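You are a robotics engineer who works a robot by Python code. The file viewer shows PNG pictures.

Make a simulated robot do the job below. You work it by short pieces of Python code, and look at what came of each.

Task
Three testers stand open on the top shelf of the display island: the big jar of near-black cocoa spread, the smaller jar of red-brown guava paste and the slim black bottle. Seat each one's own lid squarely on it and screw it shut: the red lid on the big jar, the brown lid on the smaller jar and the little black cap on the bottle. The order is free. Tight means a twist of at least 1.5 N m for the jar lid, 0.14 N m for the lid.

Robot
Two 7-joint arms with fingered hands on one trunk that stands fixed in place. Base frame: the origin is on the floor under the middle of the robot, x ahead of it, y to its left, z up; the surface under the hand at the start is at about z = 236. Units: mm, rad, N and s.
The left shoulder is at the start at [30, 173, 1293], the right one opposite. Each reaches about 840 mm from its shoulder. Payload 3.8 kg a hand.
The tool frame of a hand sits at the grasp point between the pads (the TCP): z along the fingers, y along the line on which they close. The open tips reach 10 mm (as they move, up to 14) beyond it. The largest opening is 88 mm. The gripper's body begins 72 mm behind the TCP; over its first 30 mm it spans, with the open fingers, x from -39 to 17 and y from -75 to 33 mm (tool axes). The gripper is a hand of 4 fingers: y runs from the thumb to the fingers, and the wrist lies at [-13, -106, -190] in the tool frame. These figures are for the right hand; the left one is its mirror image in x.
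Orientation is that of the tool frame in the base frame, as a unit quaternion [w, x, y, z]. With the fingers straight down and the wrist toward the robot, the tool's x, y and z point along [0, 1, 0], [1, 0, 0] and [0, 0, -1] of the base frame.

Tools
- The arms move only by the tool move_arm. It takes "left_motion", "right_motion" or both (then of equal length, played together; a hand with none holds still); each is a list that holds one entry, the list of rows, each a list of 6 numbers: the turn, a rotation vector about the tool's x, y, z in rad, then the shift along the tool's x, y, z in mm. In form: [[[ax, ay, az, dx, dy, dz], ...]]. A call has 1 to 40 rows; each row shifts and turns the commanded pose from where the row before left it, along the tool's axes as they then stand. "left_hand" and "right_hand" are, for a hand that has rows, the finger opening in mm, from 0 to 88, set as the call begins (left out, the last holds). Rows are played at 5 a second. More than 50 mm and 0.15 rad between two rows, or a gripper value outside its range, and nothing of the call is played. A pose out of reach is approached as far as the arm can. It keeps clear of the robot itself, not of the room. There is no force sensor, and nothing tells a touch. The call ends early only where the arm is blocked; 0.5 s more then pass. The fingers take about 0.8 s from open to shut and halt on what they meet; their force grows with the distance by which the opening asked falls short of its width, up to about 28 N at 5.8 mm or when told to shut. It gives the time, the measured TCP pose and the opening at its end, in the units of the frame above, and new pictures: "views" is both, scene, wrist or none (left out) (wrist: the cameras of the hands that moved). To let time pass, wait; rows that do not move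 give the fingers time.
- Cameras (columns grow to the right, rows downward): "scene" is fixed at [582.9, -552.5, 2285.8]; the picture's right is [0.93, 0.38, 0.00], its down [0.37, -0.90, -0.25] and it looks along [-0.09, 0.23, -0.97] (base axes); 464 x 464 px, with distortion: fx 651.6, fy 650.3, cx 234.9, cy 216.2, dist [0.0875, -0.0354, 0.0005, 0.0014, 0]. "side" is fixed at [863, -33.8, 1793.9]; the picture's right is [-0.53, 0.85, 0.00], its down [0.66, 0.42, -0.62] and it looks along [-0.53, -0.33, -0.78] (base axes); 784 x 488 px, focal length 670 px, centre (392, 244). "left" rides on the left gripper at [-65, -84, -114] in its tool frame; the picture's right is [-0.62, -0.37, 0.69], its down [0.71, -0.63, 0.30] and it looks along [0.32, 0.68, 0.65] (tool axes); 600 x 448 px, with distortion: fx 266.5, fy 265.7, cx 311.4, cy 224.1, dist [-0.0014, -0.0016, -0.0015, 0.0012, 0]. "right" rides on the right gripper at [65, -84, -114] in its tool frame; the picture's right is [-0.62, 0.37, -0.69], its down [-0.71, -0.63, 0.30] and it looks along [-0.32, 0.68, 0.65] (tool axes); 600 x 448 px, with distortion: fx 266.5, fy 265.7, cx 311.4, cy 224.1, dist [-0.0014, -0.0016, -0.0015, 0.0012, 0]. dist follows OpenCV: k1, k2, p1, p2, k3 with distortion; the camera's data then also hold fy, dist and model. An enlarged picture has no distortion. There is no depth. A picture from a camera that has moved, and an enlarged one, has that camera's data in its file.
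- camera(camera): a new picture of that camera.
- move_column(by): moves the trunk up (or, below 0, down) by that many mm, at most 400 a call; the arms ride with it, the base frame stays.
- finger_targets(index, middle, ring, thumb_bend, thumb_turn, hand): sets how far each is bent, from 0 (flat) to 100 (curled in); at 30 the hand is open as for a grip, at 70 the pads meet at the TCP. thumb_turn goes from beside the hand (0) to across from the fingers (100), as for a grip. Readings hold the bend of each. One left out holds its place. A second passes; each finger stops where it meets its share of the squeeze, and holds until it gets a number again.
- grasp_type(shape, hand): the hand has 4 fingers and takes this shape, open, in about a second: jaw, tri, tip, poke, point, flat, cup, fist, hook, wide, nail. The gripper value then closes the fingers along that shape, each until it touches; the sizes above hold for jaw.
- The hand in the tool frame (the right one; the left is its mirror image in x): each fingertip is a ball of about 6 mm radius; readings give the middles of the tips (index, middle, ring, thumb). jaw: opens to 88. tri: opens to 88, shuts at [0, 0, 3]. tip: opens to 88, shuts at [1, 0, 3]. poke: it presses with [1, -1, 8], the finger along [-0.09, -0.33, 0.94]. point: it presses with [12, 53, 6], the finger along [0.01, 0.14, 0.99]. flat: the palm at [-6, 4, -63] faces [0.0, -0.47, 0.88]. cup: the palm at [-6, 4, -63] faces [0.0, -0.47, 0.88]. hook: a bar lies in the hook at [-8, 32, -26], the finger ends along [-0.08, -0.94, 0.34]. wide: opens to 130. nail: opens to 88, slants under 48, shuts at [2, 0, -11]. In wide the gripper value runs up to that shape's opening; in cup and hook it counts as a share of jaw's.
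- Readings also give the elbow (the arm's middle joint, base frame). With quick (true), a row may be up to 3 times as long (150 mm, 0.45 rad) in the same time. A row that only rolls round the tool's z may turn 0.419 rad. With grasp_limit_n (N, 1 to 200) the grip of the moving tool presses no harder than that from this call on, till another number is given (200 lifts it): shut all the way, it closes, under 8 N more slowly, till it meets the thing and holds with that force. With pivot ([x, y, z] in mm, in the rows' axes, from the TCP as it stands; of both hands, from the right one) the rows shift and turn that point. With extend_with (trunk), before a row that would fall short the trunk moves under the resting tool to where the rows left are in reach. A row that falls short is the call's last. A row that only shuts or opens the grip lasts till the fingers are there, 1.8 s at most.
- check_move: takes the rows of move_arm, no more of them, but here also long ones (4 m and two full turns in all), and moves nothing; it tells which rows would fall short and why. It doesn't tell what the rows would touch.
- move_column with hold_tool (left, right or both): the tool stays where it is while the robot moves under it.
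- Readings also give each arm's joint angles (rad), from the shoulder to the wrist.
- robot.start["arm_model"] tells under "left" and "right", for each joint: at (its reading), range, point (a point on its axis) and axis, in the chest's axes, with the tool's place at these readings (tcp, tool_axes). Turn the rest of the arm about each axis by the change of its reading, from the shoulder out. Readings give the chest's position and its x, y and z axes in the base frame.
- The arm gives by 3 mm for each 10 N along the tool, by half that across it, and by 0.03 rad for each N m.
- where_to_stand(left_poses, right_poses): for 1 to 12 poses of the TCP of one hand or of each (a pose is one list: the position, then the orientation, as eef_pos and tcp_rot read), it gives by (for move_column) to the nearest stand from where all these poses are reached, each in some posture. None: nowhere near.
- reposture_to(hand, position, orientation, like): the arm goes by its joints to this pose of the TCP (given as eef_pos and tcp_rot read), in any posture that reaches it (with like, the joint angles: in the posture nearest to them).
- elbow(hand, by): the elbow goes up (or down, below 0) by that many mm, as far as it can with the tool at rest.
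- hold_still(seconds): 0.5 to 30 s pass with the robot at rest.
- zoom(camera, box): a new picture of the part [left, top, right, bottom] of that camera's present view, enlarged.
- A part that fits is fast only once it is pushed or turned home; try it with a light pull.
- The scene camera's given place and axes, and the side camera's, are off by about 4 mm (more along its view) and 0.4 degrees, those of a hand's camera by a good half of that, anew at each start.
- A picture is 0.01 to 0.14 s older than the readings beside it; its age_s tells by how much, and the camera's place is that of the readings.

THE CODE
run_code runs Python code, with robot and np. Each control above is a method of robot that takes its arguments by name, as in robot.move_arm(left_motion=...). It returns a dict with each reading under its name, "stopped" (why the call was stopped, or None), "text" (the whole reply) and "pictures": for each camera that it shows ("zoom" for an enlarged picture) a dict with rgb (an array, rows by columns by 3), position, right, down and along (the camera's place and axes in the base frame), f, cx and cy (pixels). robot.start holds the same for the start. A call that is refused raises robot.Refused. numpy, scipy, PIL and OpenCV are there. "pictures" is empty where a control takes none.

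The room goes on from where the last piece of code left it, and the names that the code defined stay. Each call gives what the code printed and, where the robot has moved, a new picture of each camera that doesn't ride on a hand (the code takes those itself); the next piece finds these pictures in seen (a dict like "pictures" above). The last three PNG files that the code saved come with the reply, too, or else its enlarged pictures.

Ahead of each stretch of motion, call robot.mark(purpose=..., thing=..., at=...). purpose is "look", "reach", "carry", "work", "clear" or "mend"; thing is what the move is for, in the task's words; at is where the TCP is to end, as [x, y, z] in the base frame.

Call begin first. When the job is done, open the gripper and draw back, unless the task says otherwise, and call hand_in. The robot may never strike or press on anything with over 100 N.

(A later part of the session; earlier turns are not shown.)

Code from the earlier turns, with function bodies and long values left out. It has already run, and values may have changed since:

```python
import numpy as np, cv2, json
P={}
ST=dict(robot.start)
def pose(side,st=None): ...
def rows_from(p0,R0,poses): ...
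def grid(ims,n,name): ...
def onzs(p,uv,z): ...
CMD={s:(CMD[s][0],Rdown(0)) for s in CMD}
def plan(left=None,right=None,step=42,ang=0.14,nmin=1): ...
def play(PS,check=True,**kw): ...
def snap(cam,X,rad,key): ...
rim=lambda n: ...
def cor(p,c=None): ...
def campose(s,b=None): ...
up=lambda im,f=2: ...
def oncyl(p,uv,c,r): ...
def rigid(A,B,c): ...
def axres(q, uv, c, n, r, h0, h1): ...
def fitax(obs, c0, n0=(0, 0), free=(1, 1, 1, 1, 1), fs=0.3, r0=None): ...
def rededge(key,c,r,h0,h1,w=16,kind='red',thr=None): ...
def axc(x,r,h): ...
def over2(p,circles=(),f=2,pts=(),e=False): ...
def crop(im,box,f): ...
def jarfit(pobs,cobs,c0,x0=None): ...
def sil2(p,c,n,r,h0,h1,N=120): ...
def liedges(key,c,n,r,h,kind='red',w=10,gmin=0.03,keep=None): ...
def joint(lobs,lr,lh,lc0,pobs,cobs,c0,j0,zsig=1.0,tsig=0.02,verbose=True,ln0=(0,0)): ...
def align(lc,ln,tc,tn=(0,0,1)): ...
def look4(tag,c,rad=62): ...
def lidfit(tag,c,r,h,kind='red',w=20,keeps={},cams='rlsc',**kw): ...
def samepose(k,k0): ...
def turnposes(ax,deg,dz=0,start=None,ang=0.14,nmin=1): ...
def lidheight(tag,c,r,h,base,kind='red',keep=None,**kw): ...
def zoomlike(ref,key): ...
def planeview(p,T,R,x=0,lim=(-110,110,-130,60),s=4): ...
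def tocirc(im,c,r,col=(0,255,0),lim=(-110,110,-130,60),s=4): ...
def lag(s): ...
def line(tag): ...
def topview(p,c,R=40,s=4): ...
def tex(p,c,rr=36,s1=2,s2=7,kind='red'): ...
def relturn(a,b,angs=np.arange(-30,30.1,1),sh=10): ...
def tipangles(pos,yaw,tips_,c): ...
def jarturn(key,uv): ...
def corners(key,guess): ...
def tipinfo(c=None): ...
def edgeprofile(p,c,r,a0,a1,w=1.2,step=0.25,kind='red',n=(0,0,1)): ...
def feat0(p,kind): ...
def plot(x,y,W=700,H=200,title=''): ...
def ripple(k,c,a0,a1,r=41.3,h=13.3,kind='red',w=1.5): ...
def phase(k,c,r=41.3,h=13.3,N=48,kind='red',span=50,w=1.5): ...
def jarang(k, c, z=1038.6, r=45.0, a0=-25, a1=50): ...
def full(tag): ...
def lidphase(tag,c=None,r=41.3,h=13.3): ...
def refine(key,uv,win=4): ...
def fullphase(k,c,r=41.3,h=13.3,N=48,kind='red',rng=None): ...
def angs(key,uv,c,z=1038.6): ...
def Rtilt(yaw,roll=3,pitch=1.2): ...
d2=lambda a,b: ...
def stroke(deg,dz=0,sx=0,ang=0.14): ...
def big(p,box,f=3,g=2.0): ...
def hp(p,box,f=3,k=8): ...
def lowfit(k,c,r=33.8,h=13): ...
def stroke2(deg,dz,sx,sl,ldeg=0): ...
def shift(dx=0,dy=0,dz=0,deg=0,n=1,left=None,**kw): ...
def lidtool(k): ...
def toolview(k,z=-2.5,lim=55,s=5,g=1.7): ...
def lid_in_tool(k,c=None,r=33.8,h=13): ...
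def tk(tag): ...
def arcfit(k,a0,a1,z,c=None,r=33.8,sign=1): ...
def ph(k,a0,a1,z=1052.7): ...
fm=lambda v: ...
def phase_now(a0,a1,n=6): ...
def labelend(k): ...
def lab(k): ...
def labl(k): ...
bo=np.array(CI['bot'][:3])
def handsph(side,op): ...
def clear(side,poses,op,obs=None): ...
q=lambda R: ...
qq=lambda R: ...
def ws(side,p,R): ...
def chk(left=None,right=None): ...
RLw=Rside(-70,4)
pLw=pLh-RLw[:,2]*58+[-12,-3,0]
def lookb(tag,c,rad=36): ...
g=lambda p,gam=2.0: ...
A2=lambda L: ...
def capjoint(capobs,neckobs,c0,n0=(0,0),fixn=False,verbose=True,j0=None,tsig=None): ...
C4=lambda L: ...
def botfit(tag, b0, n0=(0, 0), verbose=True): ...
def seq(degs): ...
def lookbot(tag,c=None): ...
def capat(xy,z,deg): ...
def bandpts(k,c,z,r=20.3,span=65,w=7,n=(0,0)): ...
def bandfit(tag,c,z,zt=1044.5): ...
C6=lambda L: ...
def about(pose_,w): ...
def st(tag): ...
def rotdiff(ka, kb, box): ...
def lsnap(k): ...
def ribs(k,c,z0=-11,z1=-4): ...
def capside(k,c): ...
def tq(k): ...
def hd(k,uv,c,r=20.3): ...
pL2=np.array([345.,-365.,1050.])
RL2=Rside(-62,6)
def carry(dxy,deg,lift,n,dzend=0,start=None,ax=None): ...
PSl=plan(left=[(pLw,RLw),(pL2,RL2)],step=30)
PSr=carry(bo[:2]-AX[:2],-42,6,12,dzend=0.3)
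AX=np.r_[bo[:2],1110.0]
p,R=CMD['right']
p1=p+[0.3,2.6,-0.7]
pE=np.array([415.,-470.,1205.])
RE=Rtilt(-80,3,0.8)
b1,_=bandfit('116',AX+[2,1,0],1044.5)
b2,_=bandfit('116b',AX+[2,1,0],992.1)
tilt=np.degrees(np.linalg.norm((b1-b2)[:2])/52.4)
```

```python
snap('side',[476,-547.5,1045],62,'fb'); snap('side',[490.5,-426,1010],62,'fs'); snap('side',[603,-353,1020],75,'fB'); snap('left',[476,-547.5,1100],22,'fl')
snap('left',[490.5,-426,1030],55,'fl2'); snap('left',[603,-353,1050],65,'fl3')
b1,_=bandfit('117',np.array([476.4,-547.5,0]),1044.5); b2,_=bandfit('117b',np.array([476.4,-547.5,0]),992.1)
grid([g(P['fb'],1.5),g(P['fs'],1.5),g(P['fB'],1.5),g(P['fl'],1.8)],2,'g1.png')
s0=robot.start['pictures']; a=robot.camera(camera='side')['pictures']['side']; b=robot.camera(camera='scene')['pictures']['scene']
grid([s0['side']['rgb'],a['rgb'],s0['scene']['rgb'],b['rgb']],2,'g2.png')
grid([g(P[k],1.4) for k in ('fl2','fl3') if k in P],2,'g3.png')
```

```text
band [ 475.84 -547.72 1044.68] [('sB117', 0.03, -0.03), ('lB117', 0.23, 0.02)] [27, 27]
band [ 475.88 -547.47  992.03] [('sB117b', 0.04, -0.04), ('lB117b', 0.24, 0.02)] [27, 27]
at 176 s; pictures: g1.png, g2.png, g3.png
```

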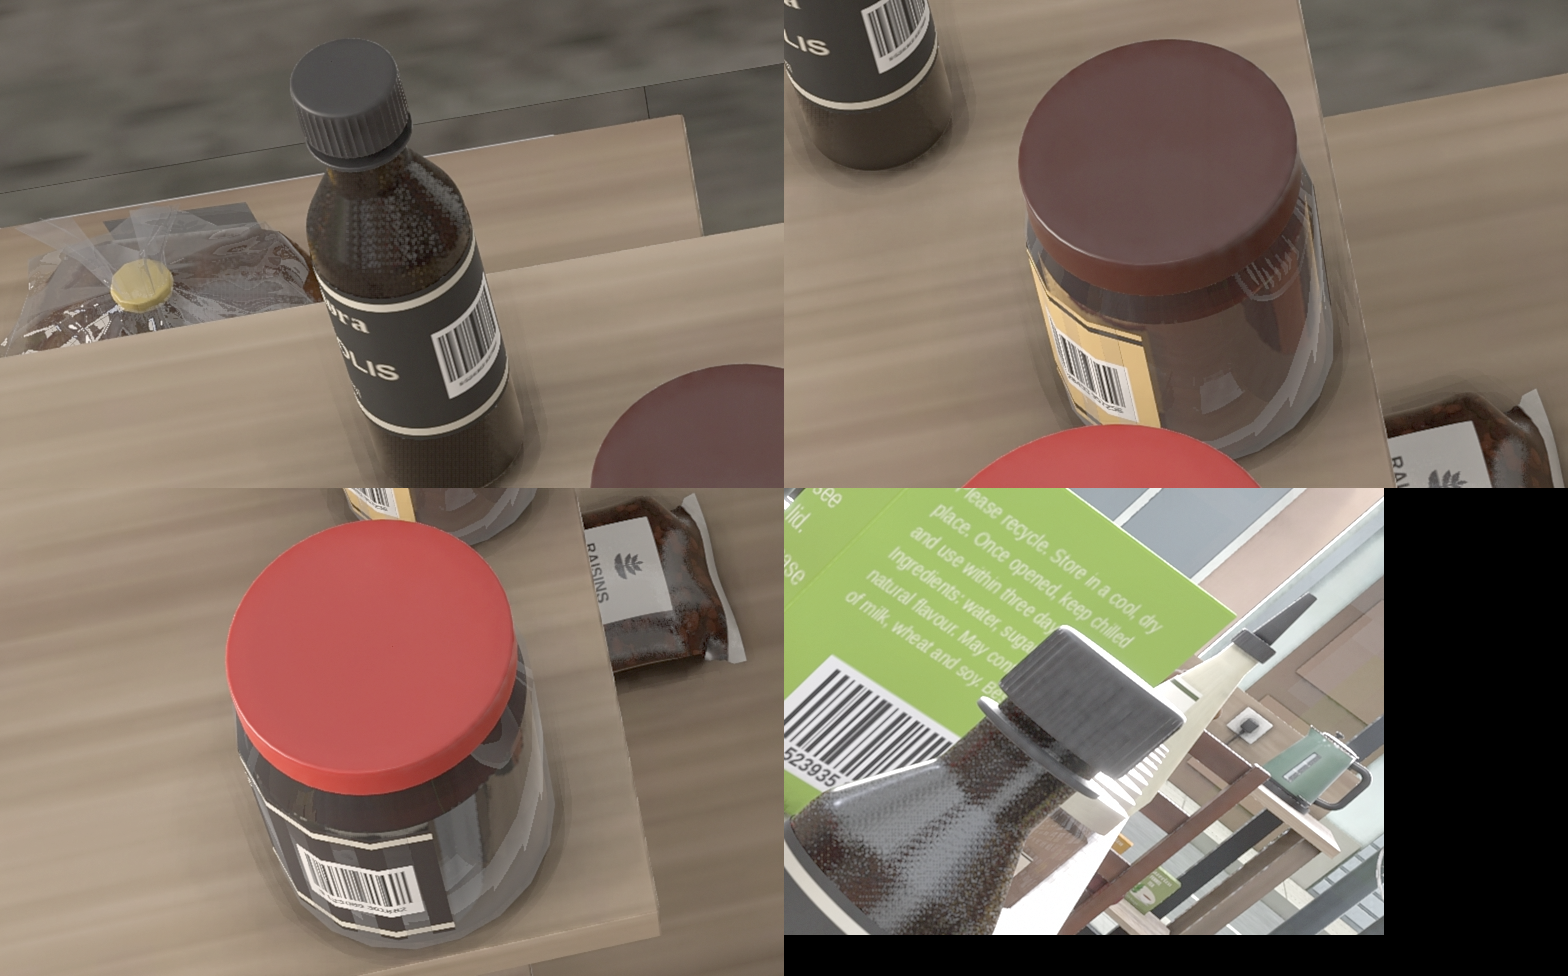

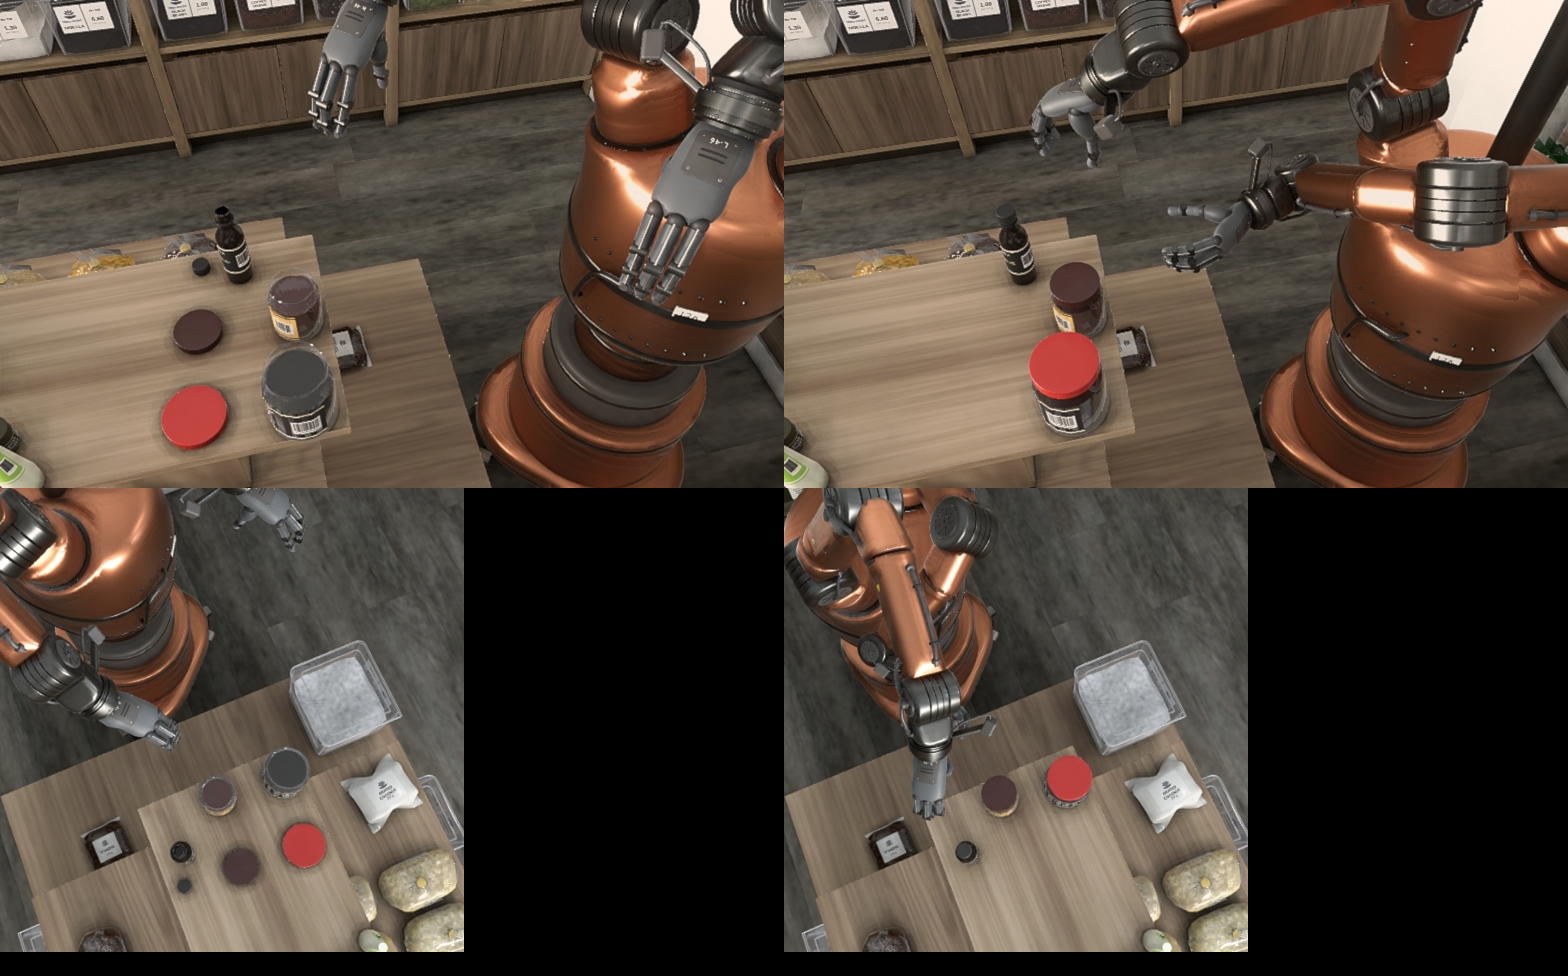

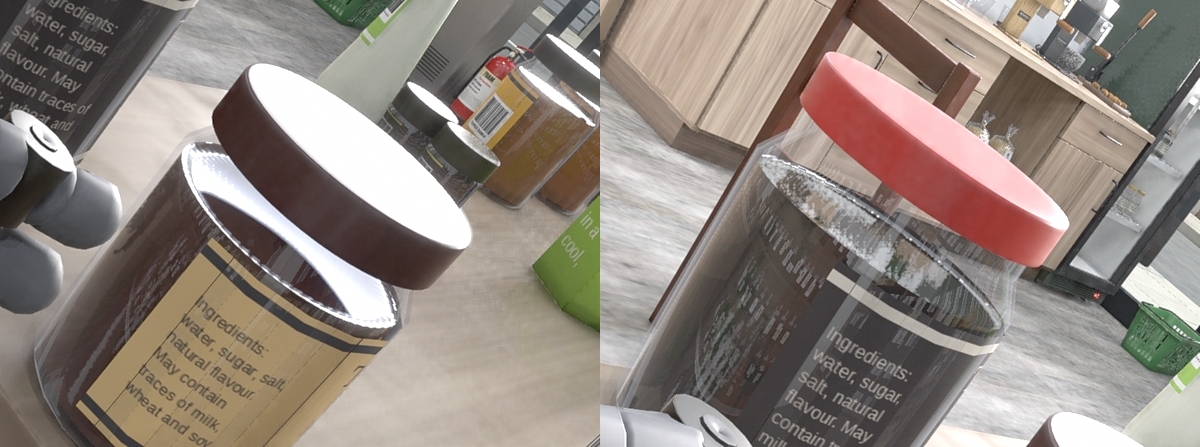

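```python
grid([g(P['sd_big'],1.5),g(P['fB'],1.5),g(P['sd_small'],1.5),g(P['fs'],1.5)],2,'g1.png')
print(P['sd_big']['rgb'].shape)
```

```text
(488, 784, 3)
at 176 s; pictures: g1.png
```

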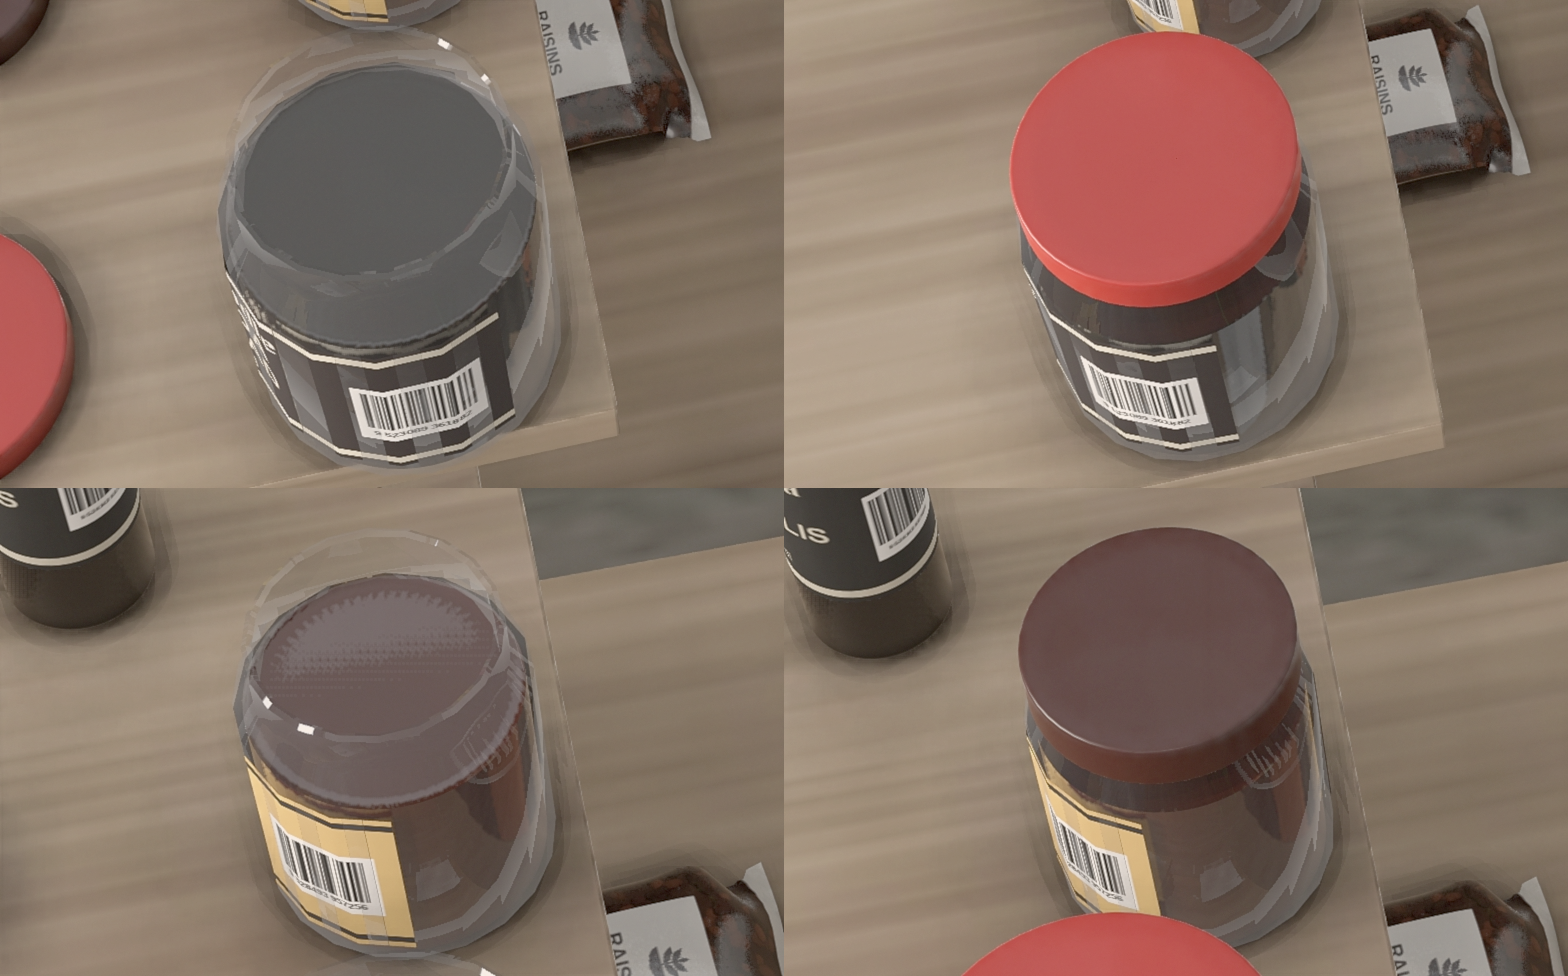

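```python
A=onzs(cor(P['sd_big']),np.array([(497,316),(446,349),(381,366),(312,357)],float),1038.6)
B=onzs(cor(P['fB']),np.array([(432,349),(374,358),(313,347),(266,316)],float),1038.6)
for i,j in ((0,2),(0,3),(1,3)):
    a=A[i]-A[j];b=B[i]-B[j];print(np.linalg.norm(a).round(1),np.linalg.norm(b).round(1),round(np.degrees(np.arctan2(b[1],b[0])-np.arctan2(a[1],a[0])),1))
print(ST['left_grip_width'],ST['right_grip_width'],ST['left_eef_pos'],ST['right_eef_pos'])
```

```text
33.5 34.9 -26.5
50.4 50.9 -25.4
35.9 35.7 -25.4
65.5 51.9 [346.1, -363.2, 1050.8] [414.1, -471.8, 1206.6]
at 176 s; pictures: none, as the robot has not moved
```

Request:
hand_in()

```text
Handed in.
```

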